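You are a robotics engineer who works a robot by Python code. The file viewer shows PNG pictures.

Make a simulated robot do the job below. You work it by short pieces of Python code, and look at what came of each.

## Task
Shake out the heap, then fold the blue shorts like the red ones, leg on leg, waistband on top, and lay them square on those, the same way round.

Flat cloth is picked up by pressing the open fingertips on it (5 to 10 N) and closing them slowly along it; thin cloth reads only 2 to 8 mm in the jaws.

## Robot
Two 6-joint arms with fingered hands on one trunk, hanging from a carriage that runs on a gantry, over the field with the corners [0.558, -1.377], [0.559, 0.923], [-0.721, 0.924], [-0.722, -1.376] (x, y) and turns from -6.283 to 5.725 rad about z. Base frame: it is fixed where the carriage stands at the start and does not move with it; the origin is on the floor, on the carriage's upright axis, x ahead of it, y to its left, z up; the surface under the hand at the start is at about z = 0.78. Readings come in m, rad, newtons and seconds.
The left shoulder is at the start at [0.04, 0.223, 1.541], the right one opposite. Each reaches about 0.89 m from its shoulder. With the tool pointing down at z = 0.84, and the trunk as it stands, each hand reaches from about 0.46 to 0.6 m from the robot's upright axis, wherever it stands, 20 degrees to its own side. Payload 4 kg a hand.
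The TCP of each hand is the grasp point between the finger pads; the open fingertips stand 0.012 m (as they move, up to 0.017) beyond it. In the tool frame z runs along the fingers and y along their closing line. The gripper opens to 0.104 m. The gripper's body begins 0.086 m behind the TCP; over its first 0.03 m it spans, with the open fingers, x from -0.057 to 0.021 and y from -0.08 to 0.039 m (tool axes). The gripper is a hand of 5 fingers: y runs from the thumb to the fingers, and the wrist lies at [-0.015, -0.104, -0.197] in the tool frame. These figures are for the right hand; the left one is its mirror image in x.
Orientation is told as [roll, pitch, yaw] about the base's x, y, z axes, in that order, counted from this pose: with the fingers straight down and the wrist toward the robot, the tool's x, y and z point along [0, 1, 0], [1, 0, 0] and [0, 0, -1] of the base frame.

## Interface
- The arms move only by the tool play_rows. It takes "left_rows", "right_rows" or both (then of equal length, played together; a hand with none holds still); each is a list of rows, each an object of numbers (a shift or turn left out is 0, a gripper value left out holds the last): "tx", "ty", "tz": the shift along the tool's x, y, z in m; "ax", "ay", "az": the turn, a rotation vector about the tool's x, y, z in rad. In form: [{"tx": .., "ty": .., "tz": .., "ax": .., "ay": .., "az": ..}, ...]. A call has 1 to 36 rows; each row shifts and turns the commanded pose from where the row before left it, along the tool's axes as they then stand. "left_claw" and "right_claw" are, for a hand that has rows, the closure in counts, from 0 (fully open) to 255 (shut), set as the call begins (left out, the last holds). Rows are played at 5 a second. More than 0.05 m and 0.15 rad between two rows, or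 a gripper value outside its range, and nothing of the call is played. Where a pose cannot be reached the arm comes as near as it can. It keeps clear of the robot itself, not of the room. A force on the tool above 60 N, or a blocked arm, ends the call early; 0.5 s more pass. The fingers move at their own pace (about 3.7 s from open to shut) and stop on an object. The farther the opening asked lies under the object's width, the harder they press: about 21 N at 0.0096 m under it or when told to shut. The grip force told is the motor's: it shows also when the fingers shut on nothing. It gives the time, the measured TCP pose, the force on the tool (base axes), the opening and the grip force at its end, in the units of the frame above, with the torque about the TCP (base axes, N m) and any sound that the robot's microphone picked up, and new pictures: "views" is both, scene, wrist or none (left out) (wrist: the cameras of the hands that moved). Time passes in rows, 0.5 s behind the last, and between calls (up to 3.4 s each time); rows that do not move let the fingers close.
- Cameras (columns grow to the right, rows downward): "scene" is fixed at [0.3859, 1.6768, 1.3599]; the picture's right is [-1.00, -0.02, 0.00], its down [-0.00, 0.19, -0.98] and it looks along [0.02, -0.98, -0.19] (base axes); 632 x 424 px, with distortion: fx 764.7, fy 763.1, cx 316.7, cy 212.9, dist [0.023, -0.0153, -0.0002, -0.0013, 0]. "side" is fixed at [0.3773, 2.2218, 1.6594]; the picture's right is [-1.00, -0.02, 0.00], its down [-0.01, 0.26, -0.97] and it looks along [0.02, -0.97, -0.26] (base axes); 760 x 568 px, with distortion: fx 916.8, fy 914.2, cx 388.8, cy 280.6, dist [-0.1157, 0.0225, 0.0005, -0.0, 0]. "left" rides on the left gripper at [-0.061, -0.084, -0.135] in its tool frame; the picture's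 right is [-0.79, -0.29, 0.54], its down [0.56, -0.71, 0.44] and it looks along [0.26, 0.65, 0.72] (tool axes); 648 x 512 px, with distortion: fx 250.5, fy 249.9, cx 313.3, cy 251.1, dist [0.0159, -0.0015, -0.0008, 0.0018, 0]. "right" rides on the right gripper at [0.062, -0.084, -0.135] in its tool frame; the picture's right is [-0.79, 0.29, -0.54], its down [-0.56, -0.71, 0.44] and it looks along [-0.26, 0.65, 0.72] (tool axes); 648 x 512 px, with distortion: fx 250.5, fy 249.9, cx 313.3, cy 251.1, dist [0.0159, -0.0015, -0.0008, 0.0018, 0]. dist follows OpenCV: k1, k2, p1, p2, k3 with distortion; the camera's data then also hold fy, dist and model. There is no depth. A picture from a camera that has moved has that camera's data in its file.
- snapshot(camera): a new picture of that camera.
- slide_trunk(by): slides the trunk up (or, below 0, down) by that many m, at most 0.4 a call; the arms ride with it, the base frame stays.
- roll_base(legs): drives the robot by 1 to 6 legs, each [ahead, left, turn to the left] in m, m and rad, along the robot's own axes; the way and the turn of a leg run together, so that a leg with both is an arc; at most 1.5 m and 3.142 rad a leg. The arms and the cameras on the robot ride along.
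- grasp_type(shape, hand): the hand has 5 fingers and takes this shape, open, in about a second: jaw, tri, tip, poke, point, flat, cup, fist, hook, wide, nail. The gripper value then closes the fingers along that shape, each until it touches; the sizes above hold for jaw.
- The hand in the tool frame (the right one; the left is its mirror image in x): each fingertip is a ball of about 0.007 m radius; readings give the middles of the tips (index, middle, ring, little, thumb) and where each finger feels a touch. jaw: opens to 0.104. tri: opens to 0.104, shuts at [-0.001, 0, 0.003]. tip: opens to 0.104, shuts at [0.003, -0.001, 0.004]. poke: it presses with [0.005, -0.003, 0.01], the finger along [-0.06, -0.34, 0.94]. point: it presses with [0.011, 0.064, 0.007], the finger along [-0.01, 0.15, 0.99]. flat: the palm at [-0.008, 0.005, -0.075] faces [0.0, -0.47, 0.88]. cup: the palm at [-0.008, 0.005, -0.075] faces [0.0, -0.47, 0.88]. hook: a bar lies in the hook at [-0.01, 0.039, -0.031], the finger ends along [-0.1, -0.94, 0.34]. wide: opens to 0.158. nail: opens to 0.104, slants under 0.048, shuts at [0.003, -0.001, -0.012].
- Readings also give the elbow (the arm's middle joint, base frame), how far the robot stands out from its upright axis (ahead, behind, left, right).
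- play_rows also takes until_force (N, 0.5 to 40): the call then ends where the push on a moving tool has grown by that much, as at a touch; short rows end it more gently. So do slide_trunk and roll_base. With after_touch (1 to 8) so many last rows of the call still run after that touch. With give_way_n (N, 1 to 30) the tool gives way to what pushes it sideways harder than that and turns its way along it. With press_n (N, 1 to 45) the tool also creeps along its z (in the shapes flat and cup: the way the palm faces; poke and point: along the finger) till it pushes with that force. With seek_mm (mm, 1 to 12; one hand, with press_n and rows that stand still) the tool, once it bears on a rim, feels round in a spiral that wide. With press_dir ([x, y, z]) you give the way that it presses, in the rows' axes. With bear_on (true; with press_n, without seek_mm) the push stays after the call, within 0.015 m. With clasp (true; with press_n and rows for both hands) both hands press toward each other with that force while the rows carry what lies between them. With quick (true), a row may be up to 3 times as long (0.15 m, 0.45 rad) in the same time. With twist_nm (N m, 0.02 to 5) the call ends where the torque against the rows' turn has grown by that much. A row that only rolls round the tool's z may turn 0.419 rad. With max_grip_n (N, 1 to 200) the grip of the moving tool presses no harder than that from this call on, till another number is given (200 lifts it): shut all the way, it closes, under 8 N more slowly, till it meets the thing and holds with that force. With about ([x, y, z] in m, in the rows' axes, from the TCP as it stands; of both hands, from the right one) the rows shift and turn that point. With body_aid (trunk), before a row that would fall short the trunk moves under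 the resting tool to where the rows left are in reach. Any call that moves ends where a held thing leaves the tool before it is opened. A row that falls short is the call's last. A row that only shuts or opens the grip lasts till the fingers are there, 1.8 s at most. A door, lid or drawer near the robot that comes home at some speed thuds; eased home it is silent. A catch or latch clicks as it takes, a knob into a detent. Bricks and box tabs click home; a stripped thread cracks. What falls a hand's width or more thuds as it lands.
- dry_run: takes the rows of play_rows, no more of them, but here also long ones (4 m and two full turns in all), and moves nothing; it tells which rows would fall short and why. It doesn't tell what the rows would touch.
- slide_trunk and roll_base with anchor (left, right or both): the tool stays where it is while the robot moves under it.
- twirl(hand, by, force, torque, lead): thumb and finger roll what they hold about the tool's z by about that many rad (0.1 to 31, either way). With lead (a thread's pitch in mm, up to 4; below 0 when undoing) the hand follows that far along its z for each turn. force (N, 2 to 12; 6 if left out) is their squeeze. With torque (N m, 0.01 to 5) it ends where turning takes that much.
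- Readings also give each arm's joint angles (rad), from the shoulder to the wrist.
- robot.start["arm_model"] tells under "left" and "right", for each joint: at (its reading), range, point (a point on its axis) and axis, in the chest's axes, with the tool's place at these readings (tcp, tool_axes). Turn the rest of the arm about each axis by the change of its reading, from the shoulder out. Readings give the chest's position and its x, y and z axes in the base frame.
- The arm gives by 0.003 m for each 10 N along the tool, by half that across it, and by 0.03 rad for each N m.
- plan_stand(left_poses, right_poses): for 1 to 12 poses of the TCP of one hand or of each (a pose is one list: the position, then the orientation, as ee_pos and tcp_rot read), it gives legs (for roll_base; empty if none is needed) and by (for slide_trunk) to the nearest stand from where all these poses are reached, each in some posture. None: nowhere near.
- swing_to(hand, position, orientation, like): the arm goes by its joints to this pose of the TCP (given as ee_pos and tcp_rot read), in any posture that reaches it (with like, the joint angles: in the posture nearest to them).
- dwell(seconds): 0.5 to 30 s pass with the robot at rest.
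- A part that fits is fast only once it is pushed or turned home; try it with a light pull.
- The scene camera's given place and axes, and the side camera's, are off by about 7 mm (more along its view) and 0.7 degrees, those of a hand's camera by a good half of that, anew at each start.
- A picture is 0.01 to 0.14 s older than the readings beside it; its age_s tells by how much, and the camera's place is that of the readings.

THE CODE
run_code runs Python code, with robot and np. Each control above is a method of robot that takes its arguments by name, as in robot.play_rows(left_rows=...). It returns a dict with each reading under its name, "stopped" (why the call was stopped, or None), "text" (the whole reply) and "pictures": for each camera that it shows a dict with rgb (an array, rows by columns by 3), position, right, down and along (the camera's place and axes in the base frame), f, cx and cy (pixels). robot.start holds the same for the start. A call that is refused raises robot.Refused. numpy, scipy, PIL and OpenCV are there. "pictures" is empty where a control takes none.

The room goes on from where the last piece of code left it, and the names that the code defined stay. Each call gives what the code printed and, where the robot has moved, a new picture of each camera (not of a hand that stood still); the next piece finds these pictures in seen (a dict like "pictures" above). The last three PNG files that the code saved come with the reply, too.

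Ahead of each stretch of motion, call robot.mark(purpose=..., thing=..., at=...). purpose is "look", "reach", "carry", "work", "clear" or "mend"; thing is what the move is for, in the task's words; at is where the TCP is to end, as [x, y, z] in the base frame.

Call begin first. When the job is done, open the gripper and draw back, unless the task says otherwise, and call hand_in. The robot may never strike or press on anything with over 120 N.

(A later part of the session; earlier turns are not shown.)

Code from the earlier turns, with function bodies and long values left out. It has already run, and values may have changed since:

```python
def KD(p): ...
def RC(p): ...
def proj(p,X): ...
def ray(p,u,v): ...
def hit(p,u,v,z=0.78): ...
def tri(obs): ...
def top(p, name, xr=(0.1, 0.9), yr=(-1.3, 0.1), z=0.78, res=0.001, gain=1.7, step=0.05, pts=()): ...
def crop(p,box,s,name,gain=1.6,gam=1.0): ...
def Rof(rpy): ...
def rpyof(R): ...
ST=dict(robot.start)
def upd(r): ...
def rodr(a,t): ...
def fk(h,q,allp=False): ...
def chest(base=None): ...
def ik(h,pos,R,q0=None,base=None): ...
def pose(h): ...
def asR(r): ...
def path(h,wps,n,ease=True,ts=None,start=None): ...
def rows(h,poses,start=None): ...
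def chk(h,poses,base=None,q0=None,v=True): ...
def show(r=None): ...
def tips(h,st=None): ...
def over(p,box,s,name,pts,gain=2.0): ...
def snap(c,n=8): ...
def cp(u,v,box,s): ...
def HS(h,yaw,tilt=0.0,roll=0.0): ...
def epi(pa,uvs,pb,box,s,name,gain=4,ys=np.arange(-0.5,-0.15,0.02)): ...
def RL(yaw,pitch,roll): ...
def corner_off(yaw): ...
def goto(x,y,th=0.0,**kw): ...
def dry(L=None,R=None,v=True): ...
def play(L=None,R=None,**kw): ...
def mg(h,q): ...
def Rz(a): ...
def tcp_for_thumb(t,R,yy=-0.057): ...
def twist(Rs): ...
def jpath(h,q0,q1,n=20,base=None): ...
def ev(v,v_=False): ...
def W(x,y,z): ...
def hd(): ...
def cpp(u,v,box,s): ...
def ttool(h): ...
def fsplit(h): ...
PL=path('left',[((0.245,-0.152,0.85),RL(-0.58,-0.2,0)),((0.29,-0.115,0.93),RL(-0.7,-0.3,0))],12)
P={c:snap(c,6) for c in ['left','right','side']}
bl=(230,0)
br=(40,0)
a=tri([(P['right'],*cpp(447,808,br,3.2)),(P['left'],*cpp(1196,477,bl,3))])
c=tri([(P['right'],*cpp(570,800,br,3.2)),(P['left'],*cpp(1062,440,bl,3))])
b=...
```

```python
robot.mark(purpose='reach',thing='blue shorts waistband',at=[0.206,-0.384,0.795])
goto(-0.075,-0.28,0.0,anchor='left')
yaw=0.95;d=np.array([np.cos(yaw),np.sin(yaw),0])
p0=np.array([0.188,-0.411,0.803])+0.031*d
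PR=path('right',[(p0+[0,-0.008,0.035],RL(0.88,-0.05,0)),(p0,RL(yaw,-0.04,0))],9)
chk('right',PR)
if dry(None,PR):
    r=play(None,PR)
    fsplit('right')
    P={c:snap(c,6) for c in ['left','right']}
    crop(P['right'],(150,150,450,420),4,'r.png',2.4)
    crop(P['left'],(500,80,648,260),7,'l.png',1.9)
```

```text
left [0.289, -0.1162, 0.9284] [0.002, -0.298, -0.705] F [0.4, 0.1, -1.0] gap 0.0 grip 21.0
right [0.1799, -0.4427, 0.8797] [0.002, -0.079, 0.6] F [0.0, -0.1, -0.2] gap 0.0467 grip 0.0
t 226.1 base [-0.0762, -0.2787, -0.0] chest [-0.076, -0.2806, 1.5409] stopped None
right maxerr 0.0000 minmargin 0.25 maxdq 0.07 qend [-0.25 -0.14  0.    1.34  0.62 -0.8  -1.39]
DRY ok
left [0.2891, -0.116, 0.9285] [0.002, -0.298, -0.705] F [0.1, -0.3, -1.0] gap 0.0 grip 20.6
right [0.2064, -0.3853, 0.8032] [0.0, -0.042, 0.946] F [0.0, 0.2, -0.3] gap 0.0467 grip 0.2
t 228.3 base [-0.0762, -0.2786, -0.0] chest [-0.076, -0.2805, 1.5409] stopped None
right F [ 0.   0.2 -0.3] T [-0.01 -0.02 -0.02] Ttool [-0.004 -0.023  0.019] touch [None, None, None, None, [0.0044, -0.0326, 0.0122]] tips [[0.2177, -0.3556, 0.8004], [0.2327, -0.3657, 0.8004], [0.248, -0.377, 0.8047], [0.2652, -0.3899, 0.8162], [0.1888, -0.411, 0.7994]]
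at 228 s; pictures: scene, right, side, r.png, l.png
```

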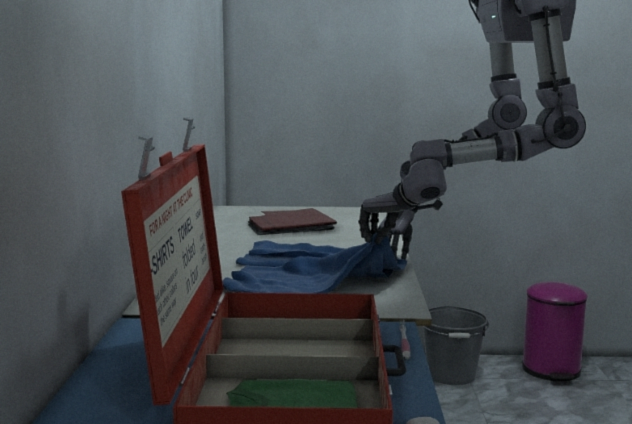

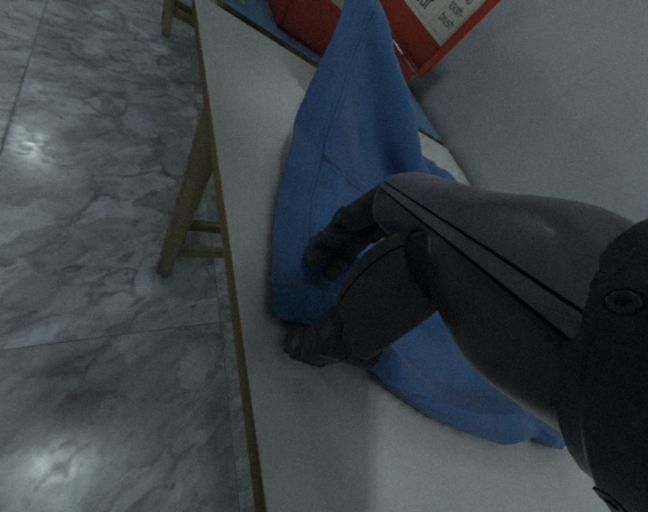

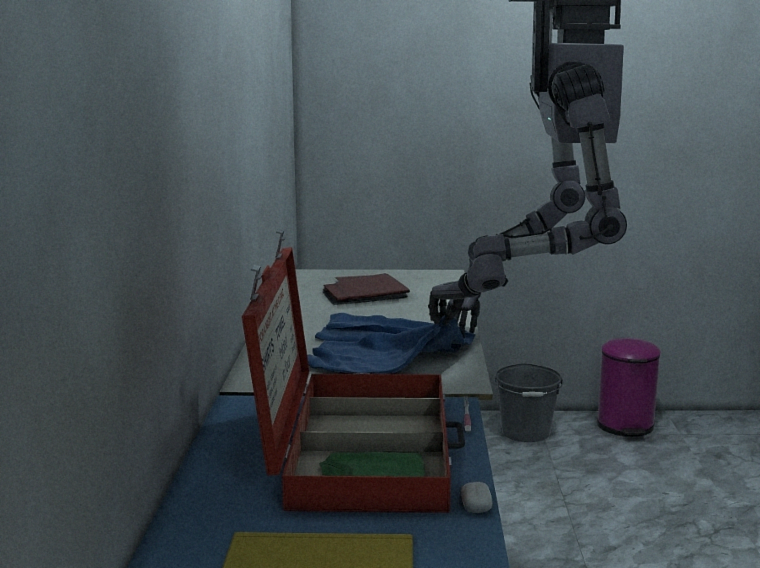

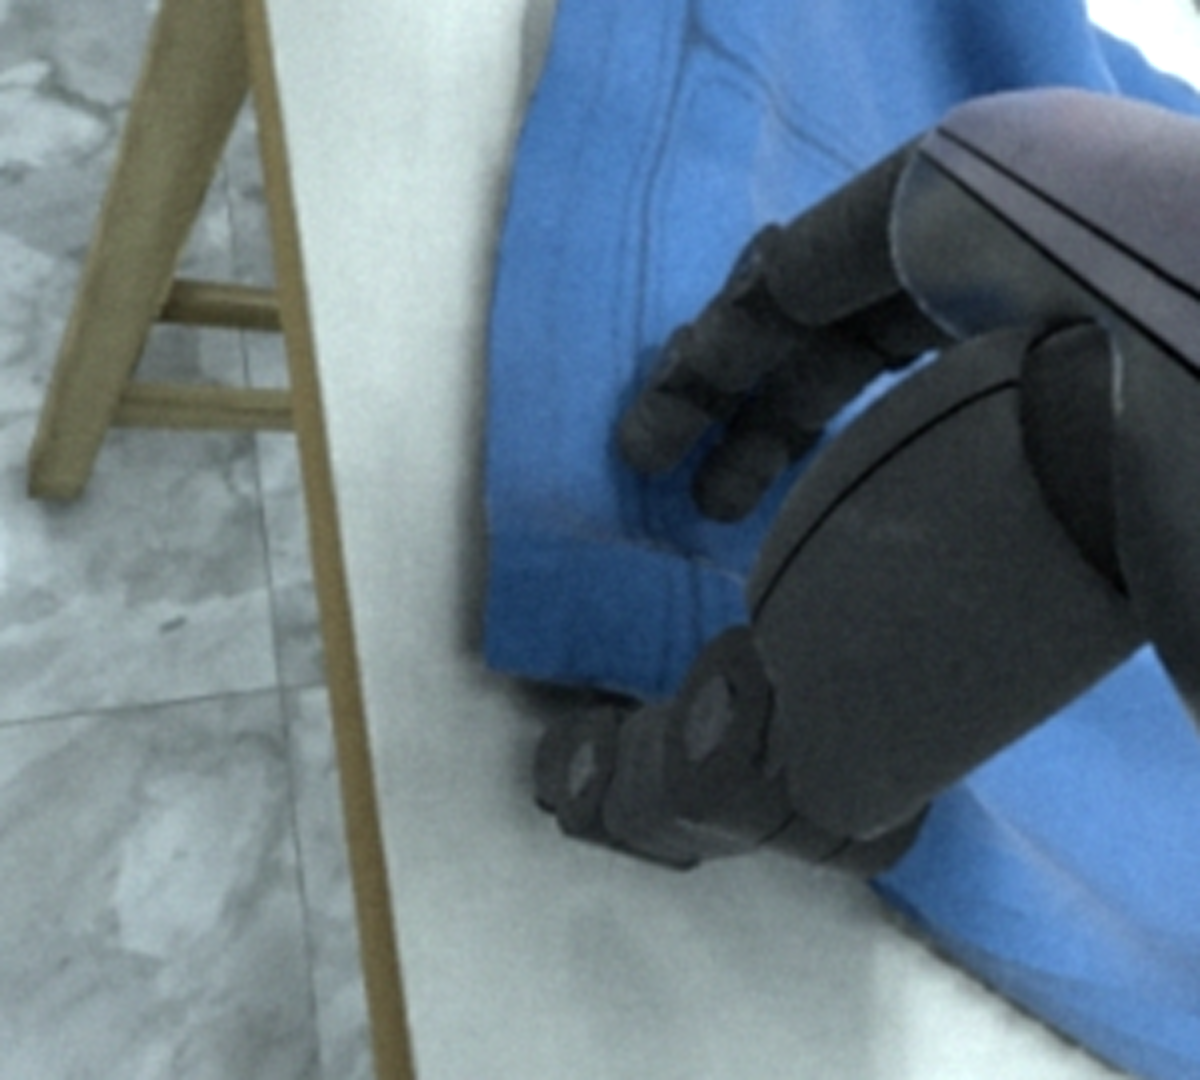

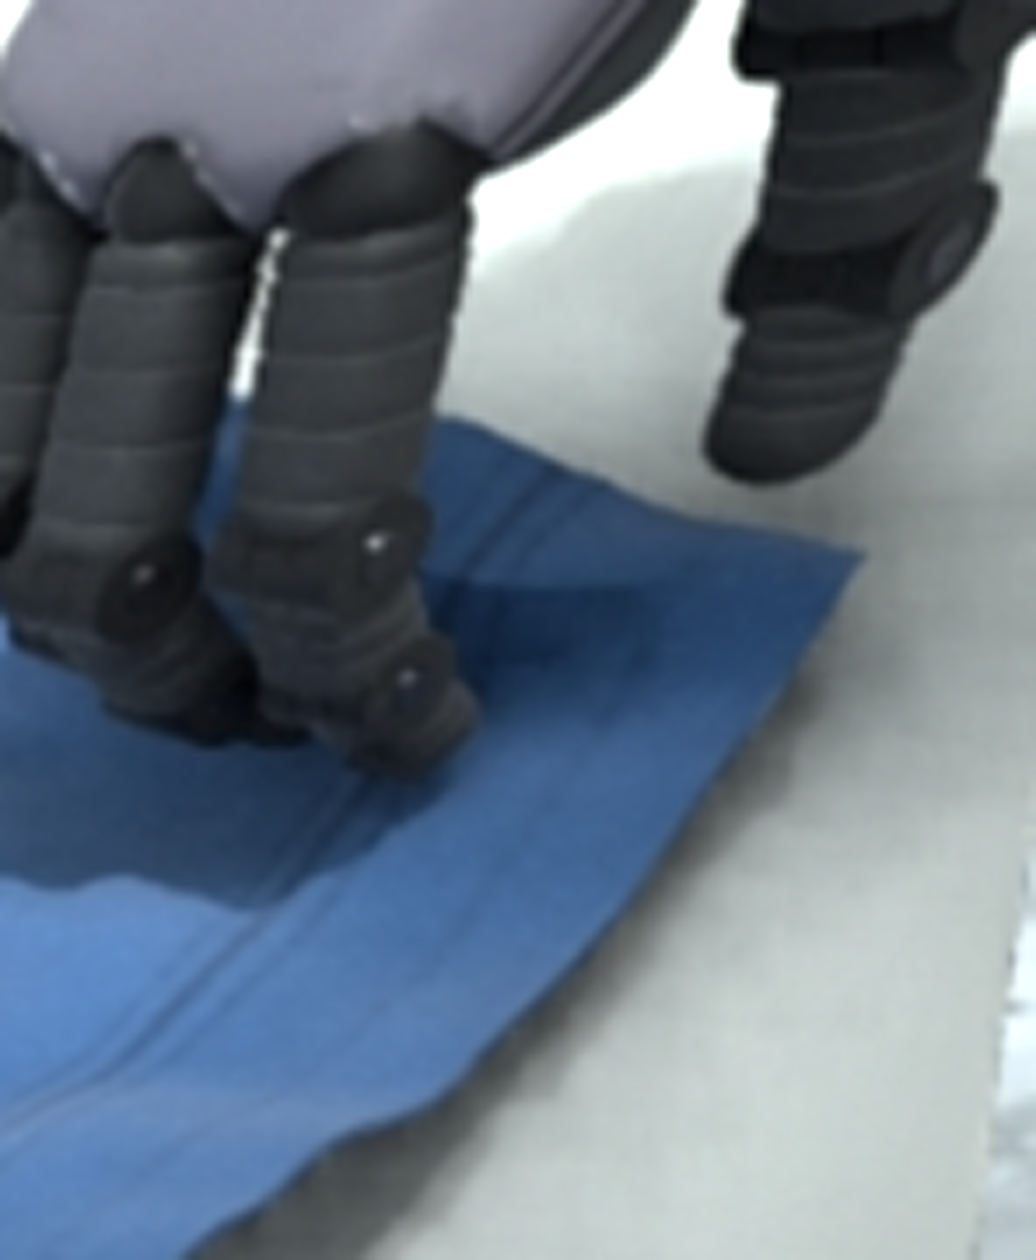

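```python
def clrtouch():
    for h in ('left','right'): ST.pop(h+'_touch',None)
def pinch(spec,N=7,shift=0.014,pitch2=-0.15,nrows=9):
    # spec: hand -> (tcp at contact, yaw, pitch, roll)
    PP={}
    for h,(p,yaw,pt,rl) in spec.items():
        a=path(h,[(p,RL(yaw,pt,rl))],2);PP[h]=a+[a[-1]]*4
    clrtouch();r=play(PP.get('left'),PP.get('right'),press_n=N)
    for h in spec: fsplit(h)
    PP={};kw={}
    for h,(p,yaw,pt,rl) in spec.items():
        p,R=pose(h);d=np.array([np.cos(yaw),np.sin(yaw),0])
        a=path(h,[(p+d*shift,RL(yaw,pitch2,rl))],nrows,ease=False);PP[h]=a+[a[-1]]*3;kw[h+'_claw']=255
    clrtouch();r=play(PP.get('left'),PP.get('right'),press_n=N-1,**kw)
    for h in spec: fsplit(h)
    return r
r=pinch({'right':(np.array([0.2055,-0.3855,0.7955]),0.95,-0.04,0)})
P={c:snap(c,6) for c in ['left','right']}
crop(P['right'],(150,150,450,420),4,'r.png',2.4)
crop(P['left'],(500,80,648,260),7,'l.png',1.9)
```

```text
left [0.2889, -0.116, 0.9284] [0.002, -0.298, -0.705] F [0.2, -0.3, -1.1] gap 0.0 grip 21.2
right [0.206, -0.3859, 0.793] [0.002, -0.04, 0.953] F [-1.1, 0.5, 6.5] gap 0.0475 grip 0.0
t 230.0 base [-0.0762, -0.2786, -0.0] chest [-0.0761, -0.2805, 1.5409] stopped None
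right F [-1.1  0.5  6.5] T [-0.08  0.09 -0.06] Ttool [0.117 0.025 0.061] touch [None, None, None, None, [0.004, -0.0348, 0.012]] tips [[0.2163, -0.3559, 0.79], [0.232, -0.3672, 0.7909], [0.2476, -0.3773, 0.7944], [0.2649, -0.3901, 0.8058], [0.1875, -0.4114, 0.7888]]
left [0.289, -0.1162, 0.9284] [0.002, -0.298, -0.705] F [0.3, -0.2, -1.3] gap 0.0 grip 21.9
right [0.2133, -0.3749, 0.7947] [-0.004, -0.143, 0.953] F [-0.6, -0.5, 4.5] gap 0.0 grip 21.1
t 232.6 base [-0.0762, -0.2786, -0.0] chest [-0.0761, -0.2806, 1.5409] stopped None
right F [-0.6 -0.5  4.5] T [-0.02  0.01 -0.01] Ttool [ 0.022 -0.005  0.009] touch [None, None, None, None, [0.0026, -0.0174, 0.0126]] tips [[0.21, -0.3683, 0.7912], [0.2235, -0.3775, 0.7907], [0.2348, -0.3905, 0.7951], [0.2473, -0.4005, 0.8066], [0.2066, -0.3855, 0.789]]
at 233 s; pictures: scene, right, side, r.png, l.png
```

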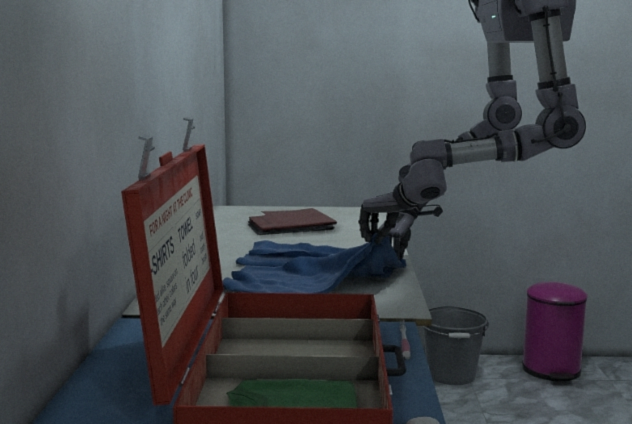

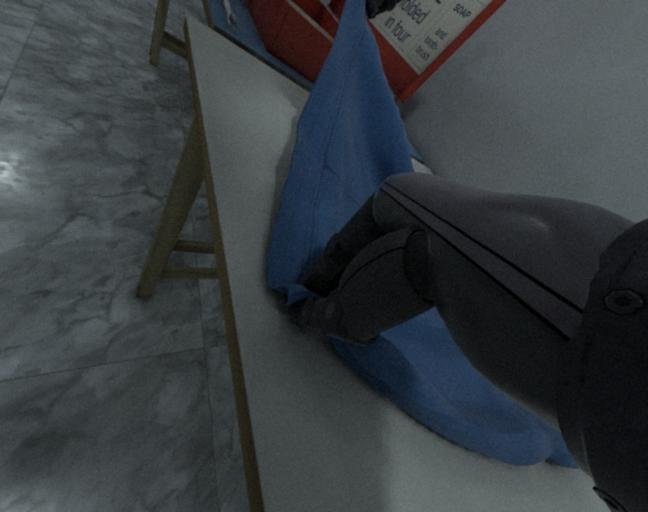

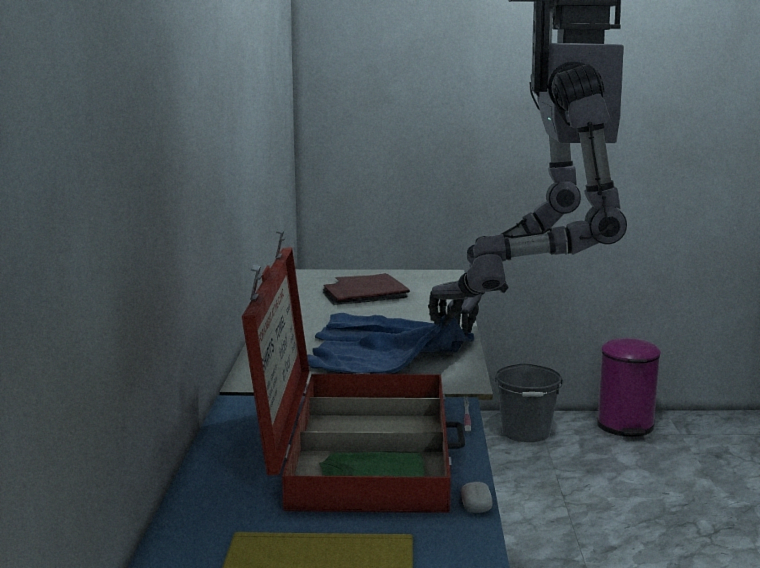

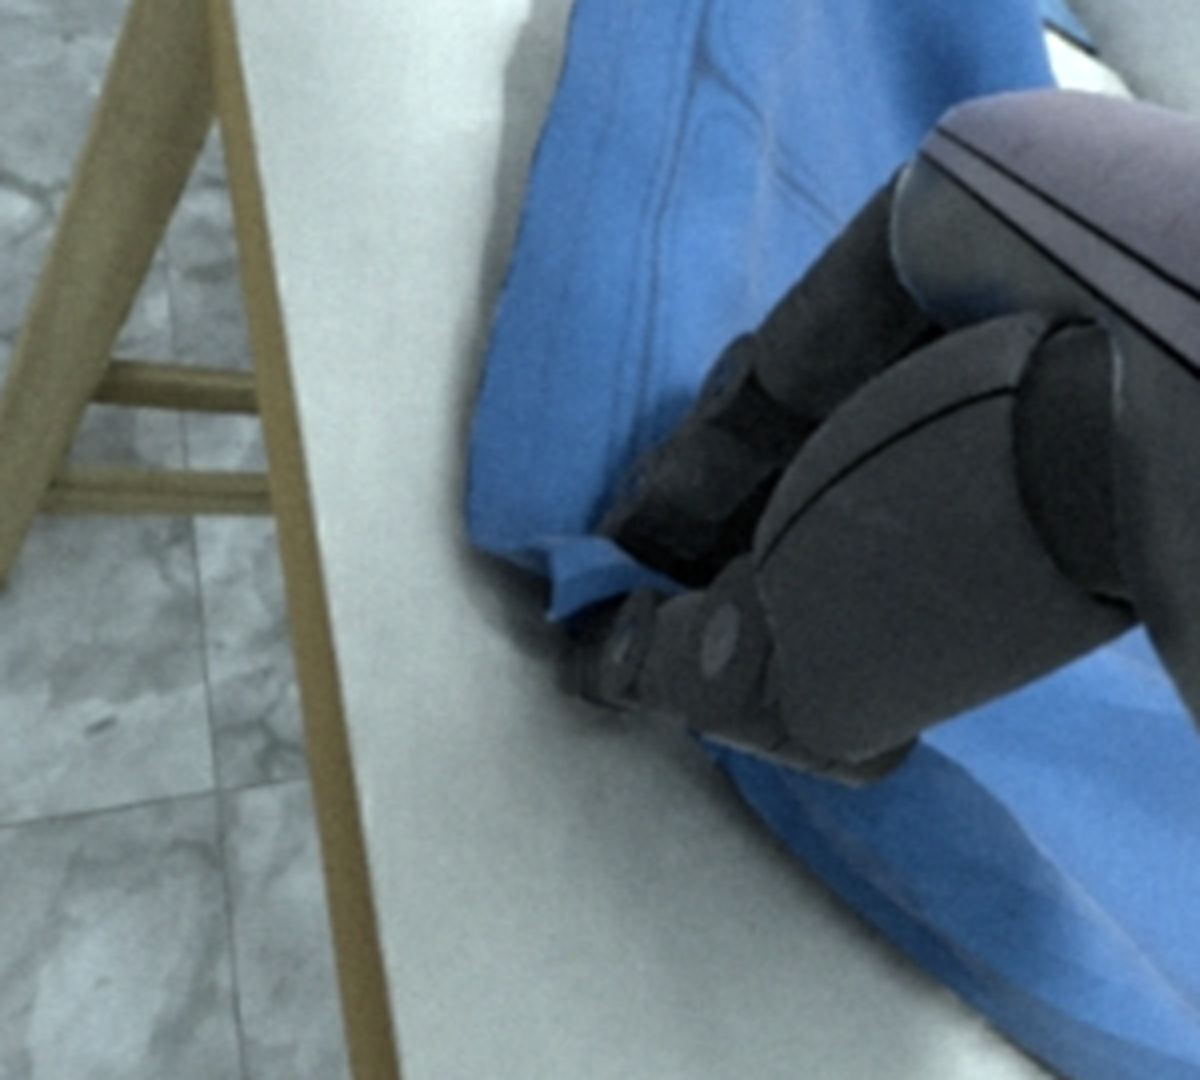

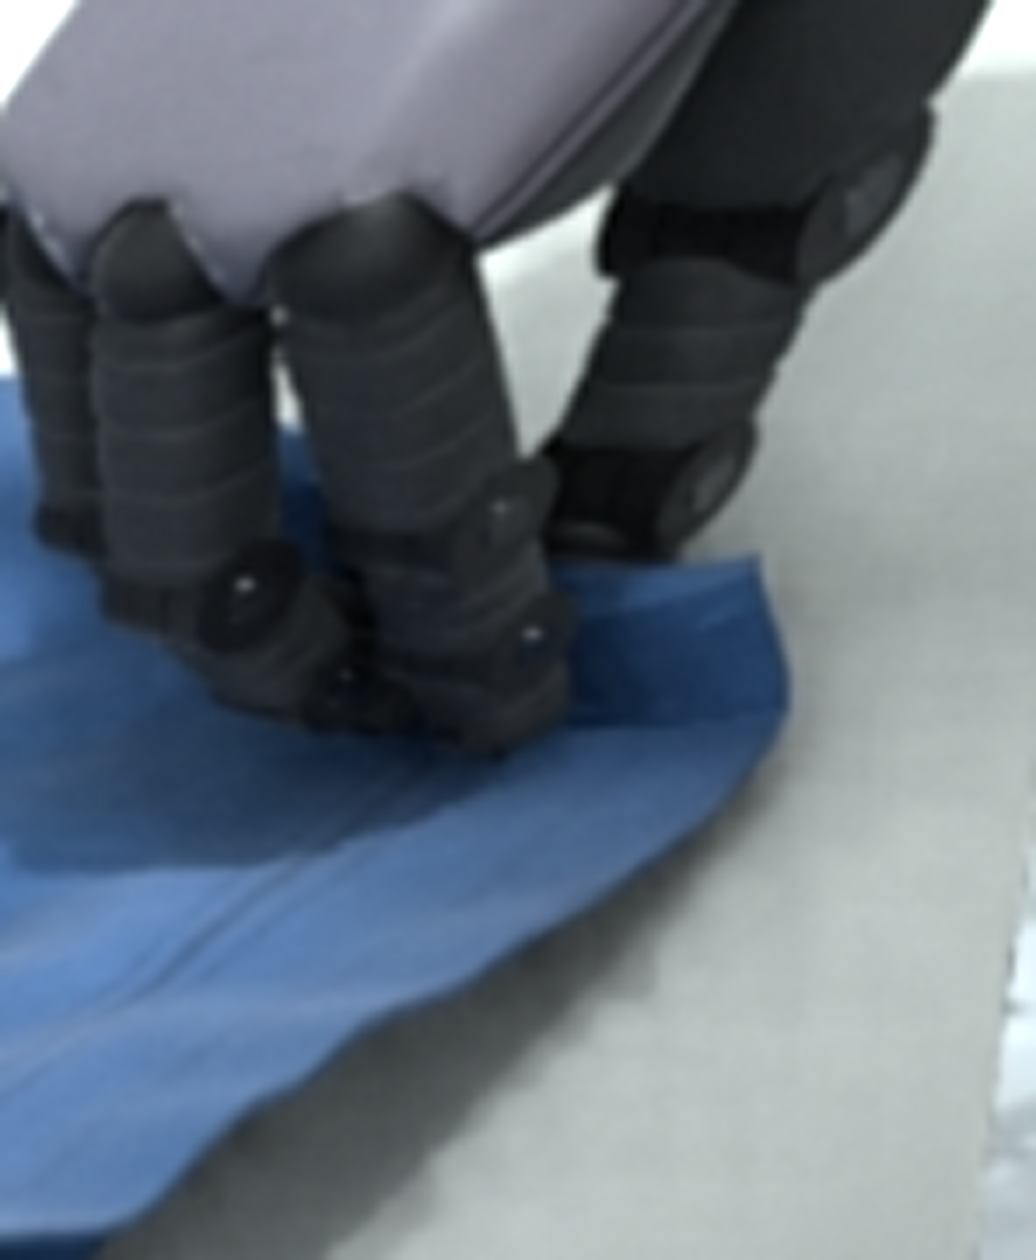

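```python
from scipy.spatial.transform import Rotation as Rot, Slerp
def twohand(keys,n,ease=True):
    # keys: list of (pL,RL,pR,RR); keeps the hand spacing interpolated
    PL=path('left',[(k[0],k[1]) for k in keys],n,ease=ease,ts=list(np.linspace(0,1,len(keys)+1)))
    PR=path('right',[(k[2],k[3]) for k in keys],n,ease=ease,ts=list(np.linspace(0,1,len(keys)+1)))
    return PL,PR
keys=[((0.283,-0.143,0.915),RL(-0.75,-0.3,0),(0.238,-0.428,0.845),RL(0.95,-0.22,0)),
      ((0.268,-0.178,0.885),RL(-0.8,-0.3,0),(0.268,-0.481,0.885),RL(0.95,-0.3,0))]
PL,PR=twohand(keys,10)
print([round(np.linalg.norm(a[0]-b[0]),3) for a,b in zip(PL,PR)])
chk('left',PL);chk('right',PR)
if dry(PL,PR):
    robot.mark(purpose='work',thing='blue shorts waistband',at=[0.268,-0.481,0.885])
    r=play(PL,PR)
    P={c:snap(c,6) for c in ['left','right','side']}
    crop(P['left'],(230,0,648,420),3,'l.png',1.6)
    crop(P['right'],(100,0,520,420),3,'r.png',2.2)
    crop(P['side'],(290,275,490,385),7,'b.png',1.8)
```

```text
[np.float64(0.3), np.float64(0.299), np.float64(0.298), np.float64(0.297), np.float64(0.297), np.float64(0.297), np.float64(0.298), np.float64(0.3), np.float64(0.301), np.float64(0.303)]
left maxerr 0.0000 minmargin 0.31 maxdq 0.03 qend [-0.29 -0.09  0.    1.59  0.87 -0.8  -1.33]
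right maxerr 0.0000 minmargin 0.31 maxdq 0.05 qend [-0.24  0.21  0.    1.53  1.21 -0.91 -1.45]
DRY ok
left [0.2683, -0.1779, 0.8851] [0.003, -0.3, -0.798] F [0.2, -0.2, -0.7] gap 0.0 grip 21.1
right [0.2673, -0.4814, 0.8835] [0.005, -0.307, 0.95] F [0.1, 0.6, -0.5] gap 0.0 grip 20.9
t 235.3 base [-0.0762, -0.2786, -0.0] chest [-0.0761, -0.2804, 1.5409] stopped None
at 236 s; pictures: scene, right, left, side, l.png, r.png, b.png
```

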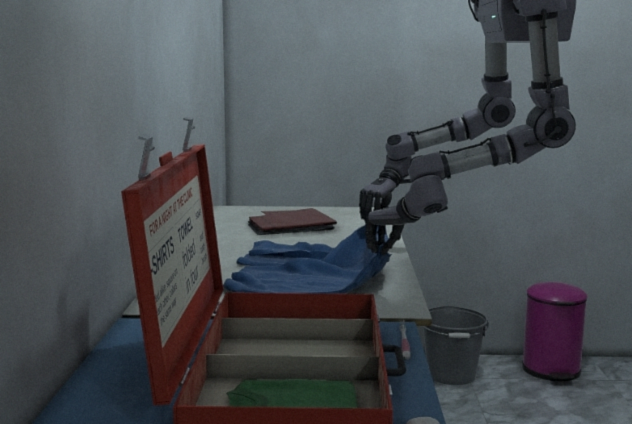

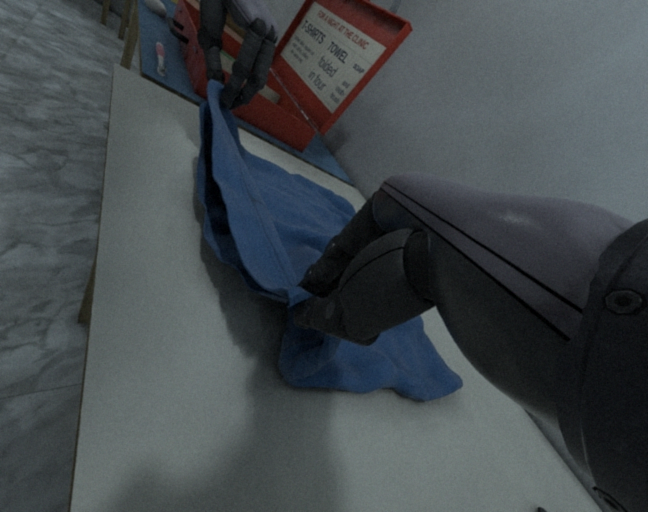

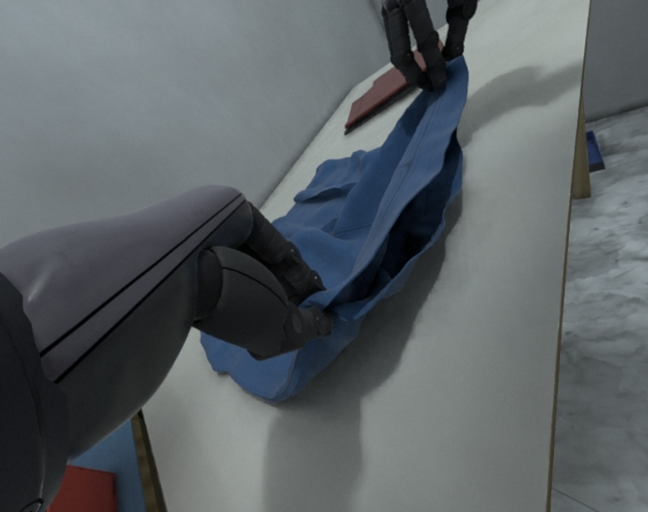

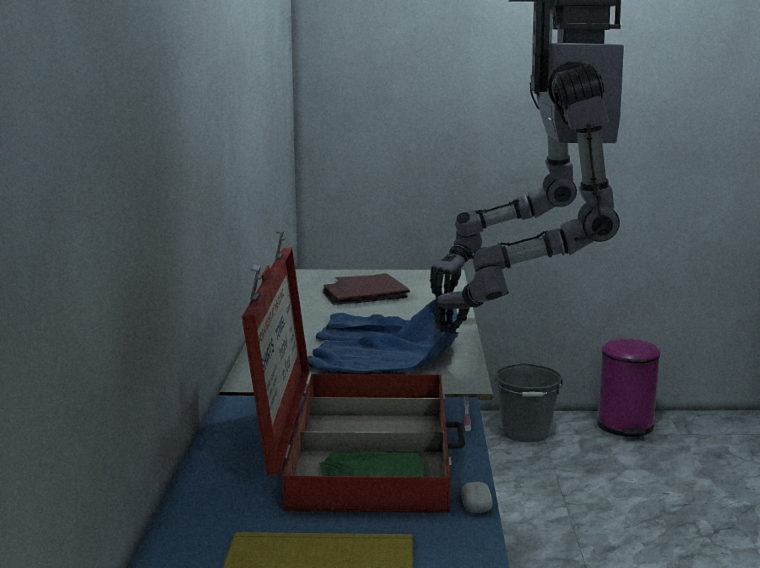

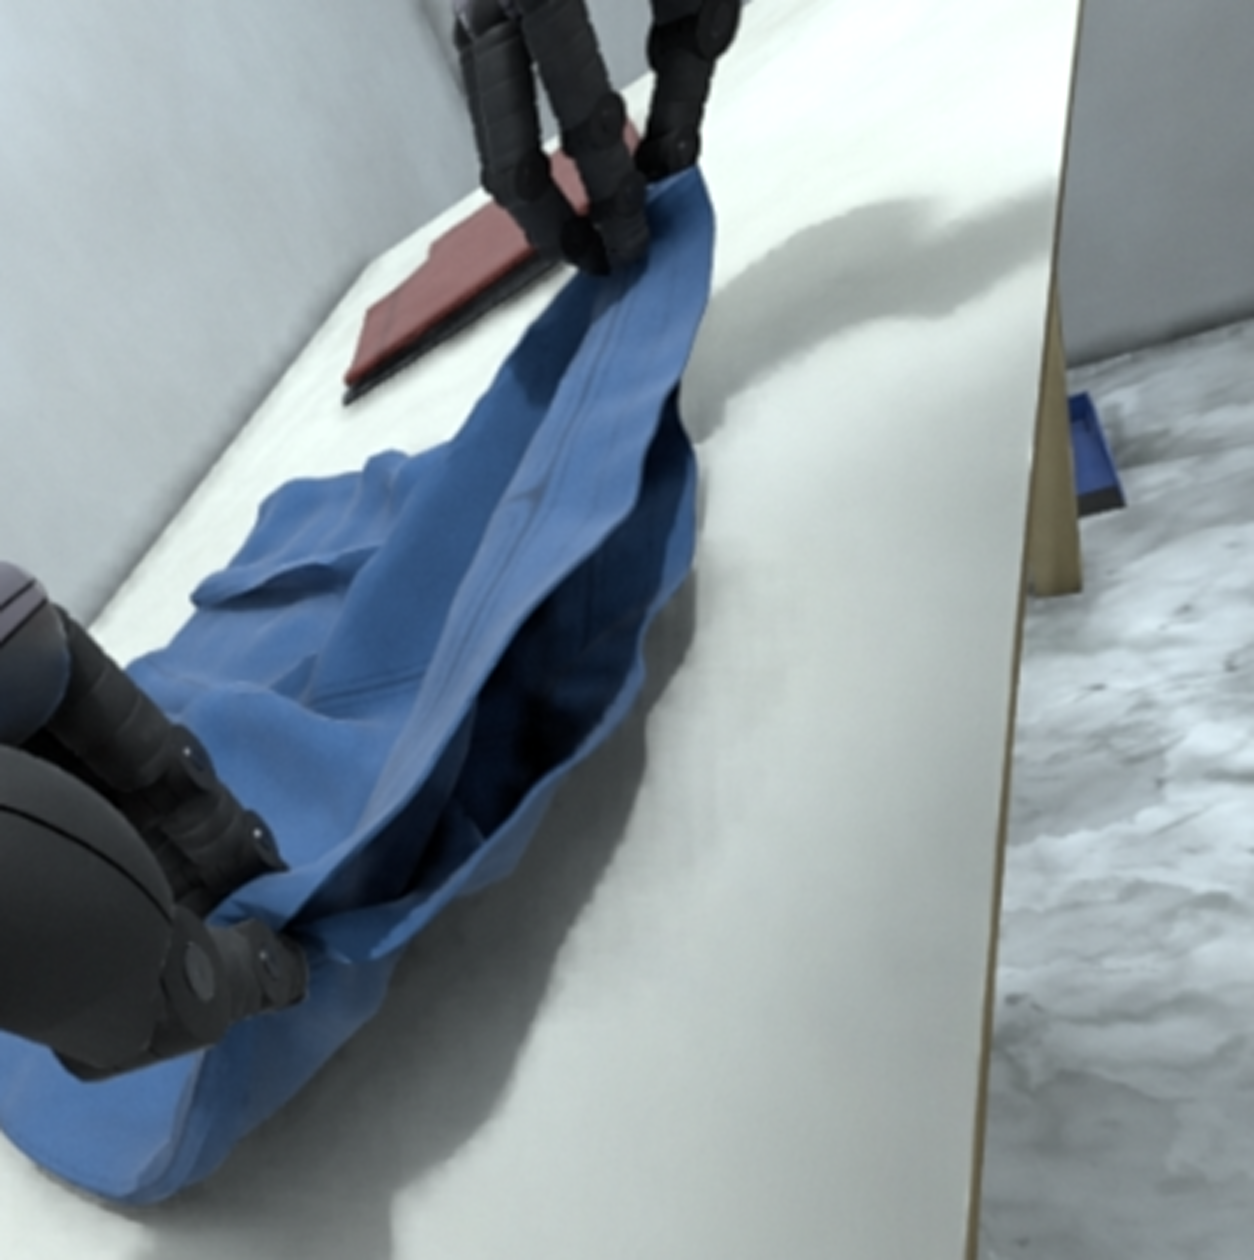

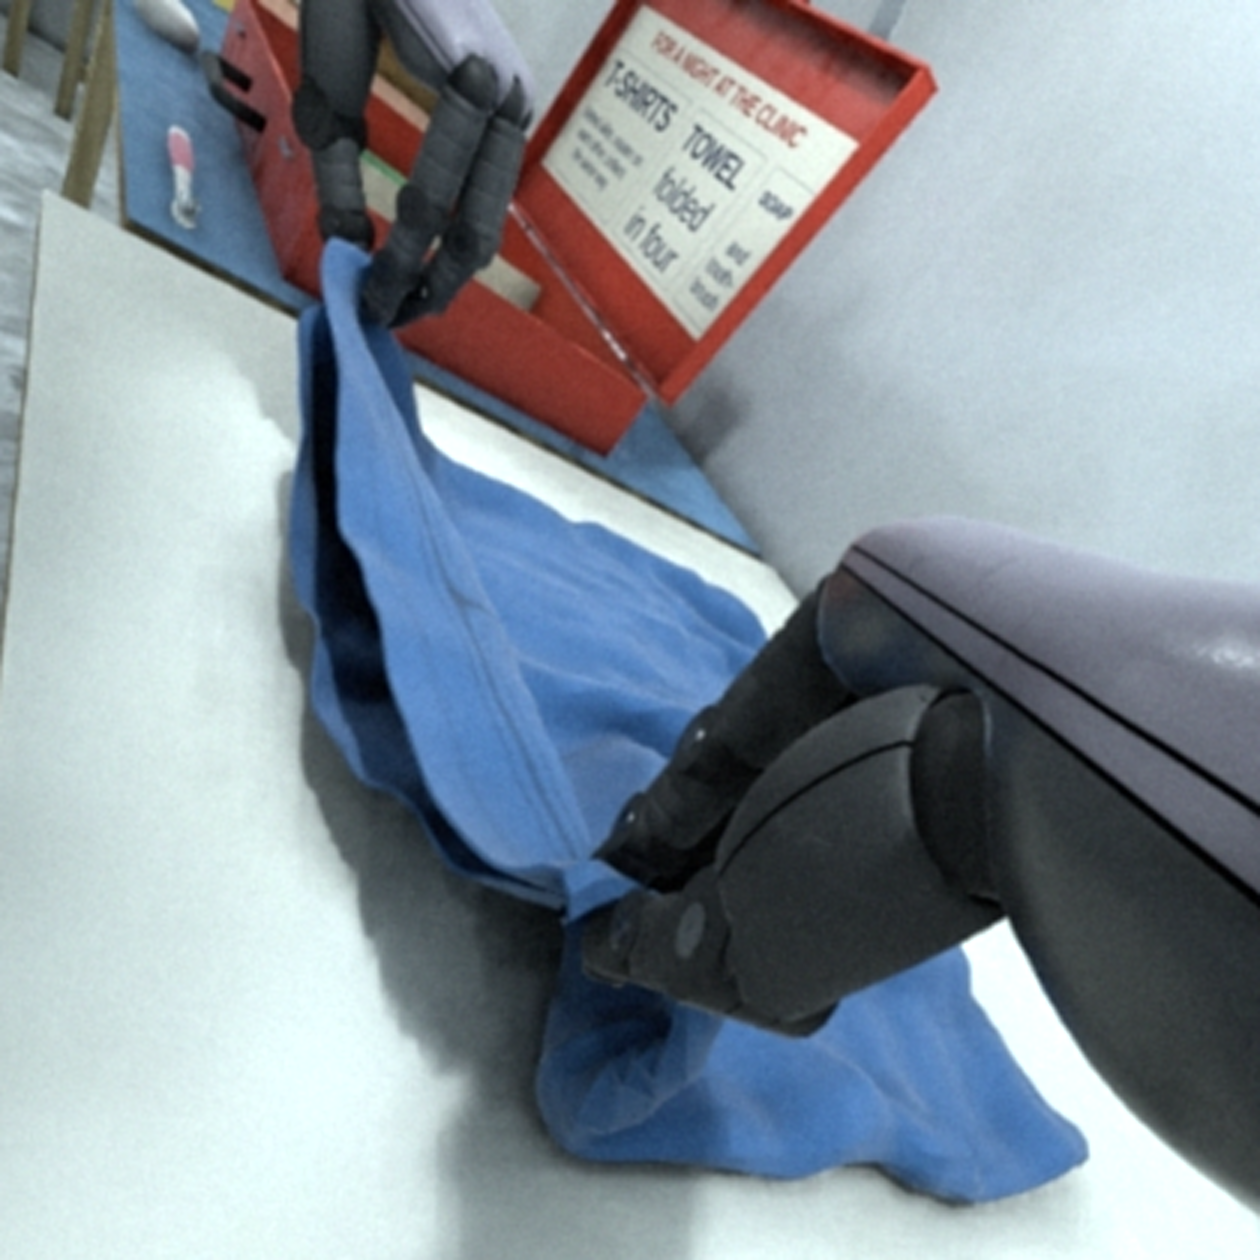

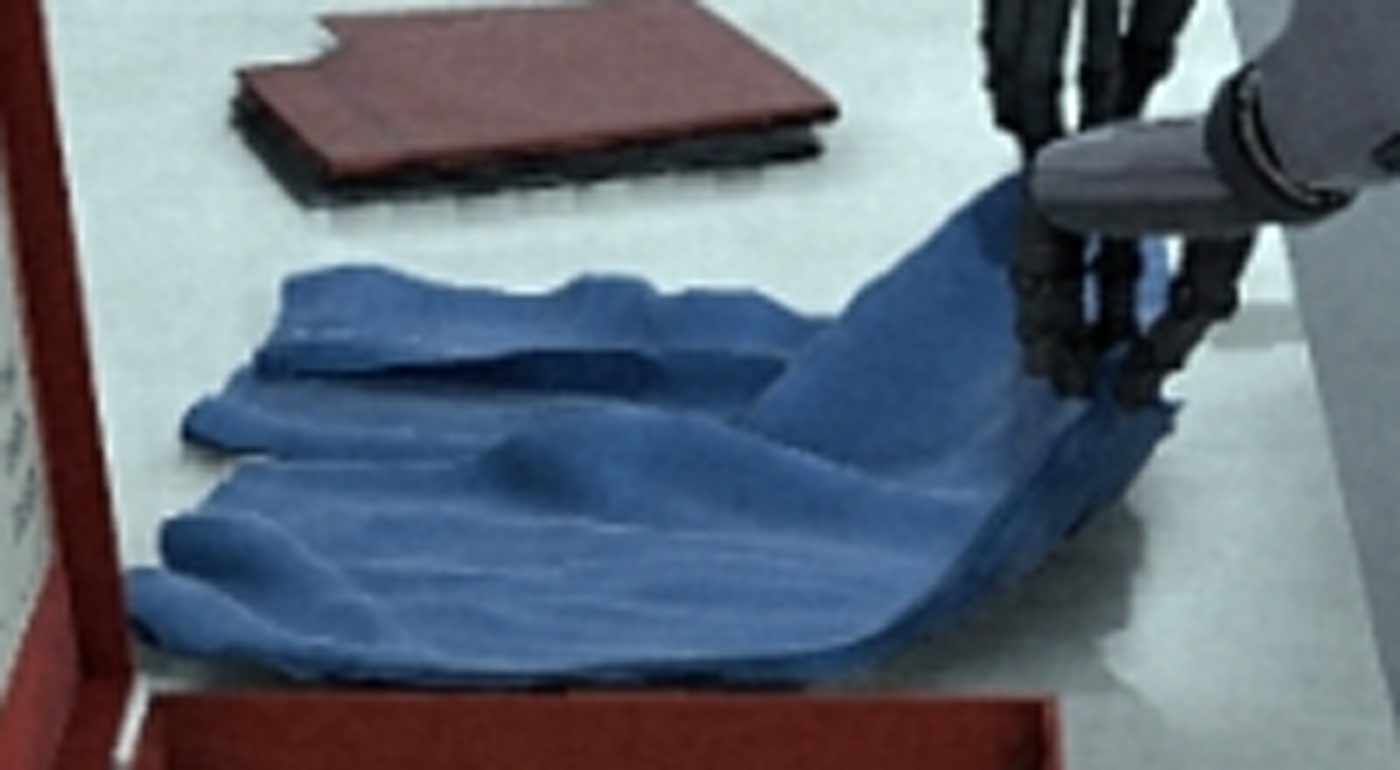

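```python
keys=[((0.242,-0.176,0.84),RL(-0.8,-0.38,0),(0.243,-0.485,0.84),RL(0.95,-0.38,0)),
      ((0.228,-0.176,0.803),RL(-0.8,-0.42,0),(0.228,-0.488,0.803),RL(0.95,-0.42,0))]
PL,PR=twohand(keys,9)
chk('left',PL);chk('right',PR)
if dry(PL,PR):
    robot.mark(purpose='carry',thing='blue shorts',at=[0.228,-0.488,0.803])
    r=play(PL,PR)
    P={c:snap(c,6) for c in ['left','right','side']}
    crop(P['left'],(230,0,648,420),3,'l.png',1.6)
    crop(P['right'],(100,0,520,420),3,'r.png',2.2)
    crop(P['side'],(290,275,490,385),7,'b.png',1.8)
```

```text
left maxerr 0.0000 minmargin 0.32 maxdq 0.11 qend [-0.21  0.03  0.    1.14  1.55 -0.69 -1.97]
right maxerr 0.0000 minmargin 0.62 maxdq 0.09 qend [-0.1   0.25  0.    0.96  1.72 -0.93 -2.08]
DRY ok
left [0.2278, -0.1758, 0.8037] [0.0, -0.417, -0.803] F [0.1, -0.8, 0.1] gap 0.0 grip 21.7
right [0.2285, -0.4878, 0.8034] [-0.002, -0.415, 0.948] F [0.4, 1.2, 0.4] gap 0.0 grip 21.0
t 238.1 base [-0.0762, -0.2786, -0.0] chest [-0.076, -0.2804, 1.5409] stopped None
at 238 s; pictures: scene, right, left, side, l.png, r.png, b.png
```

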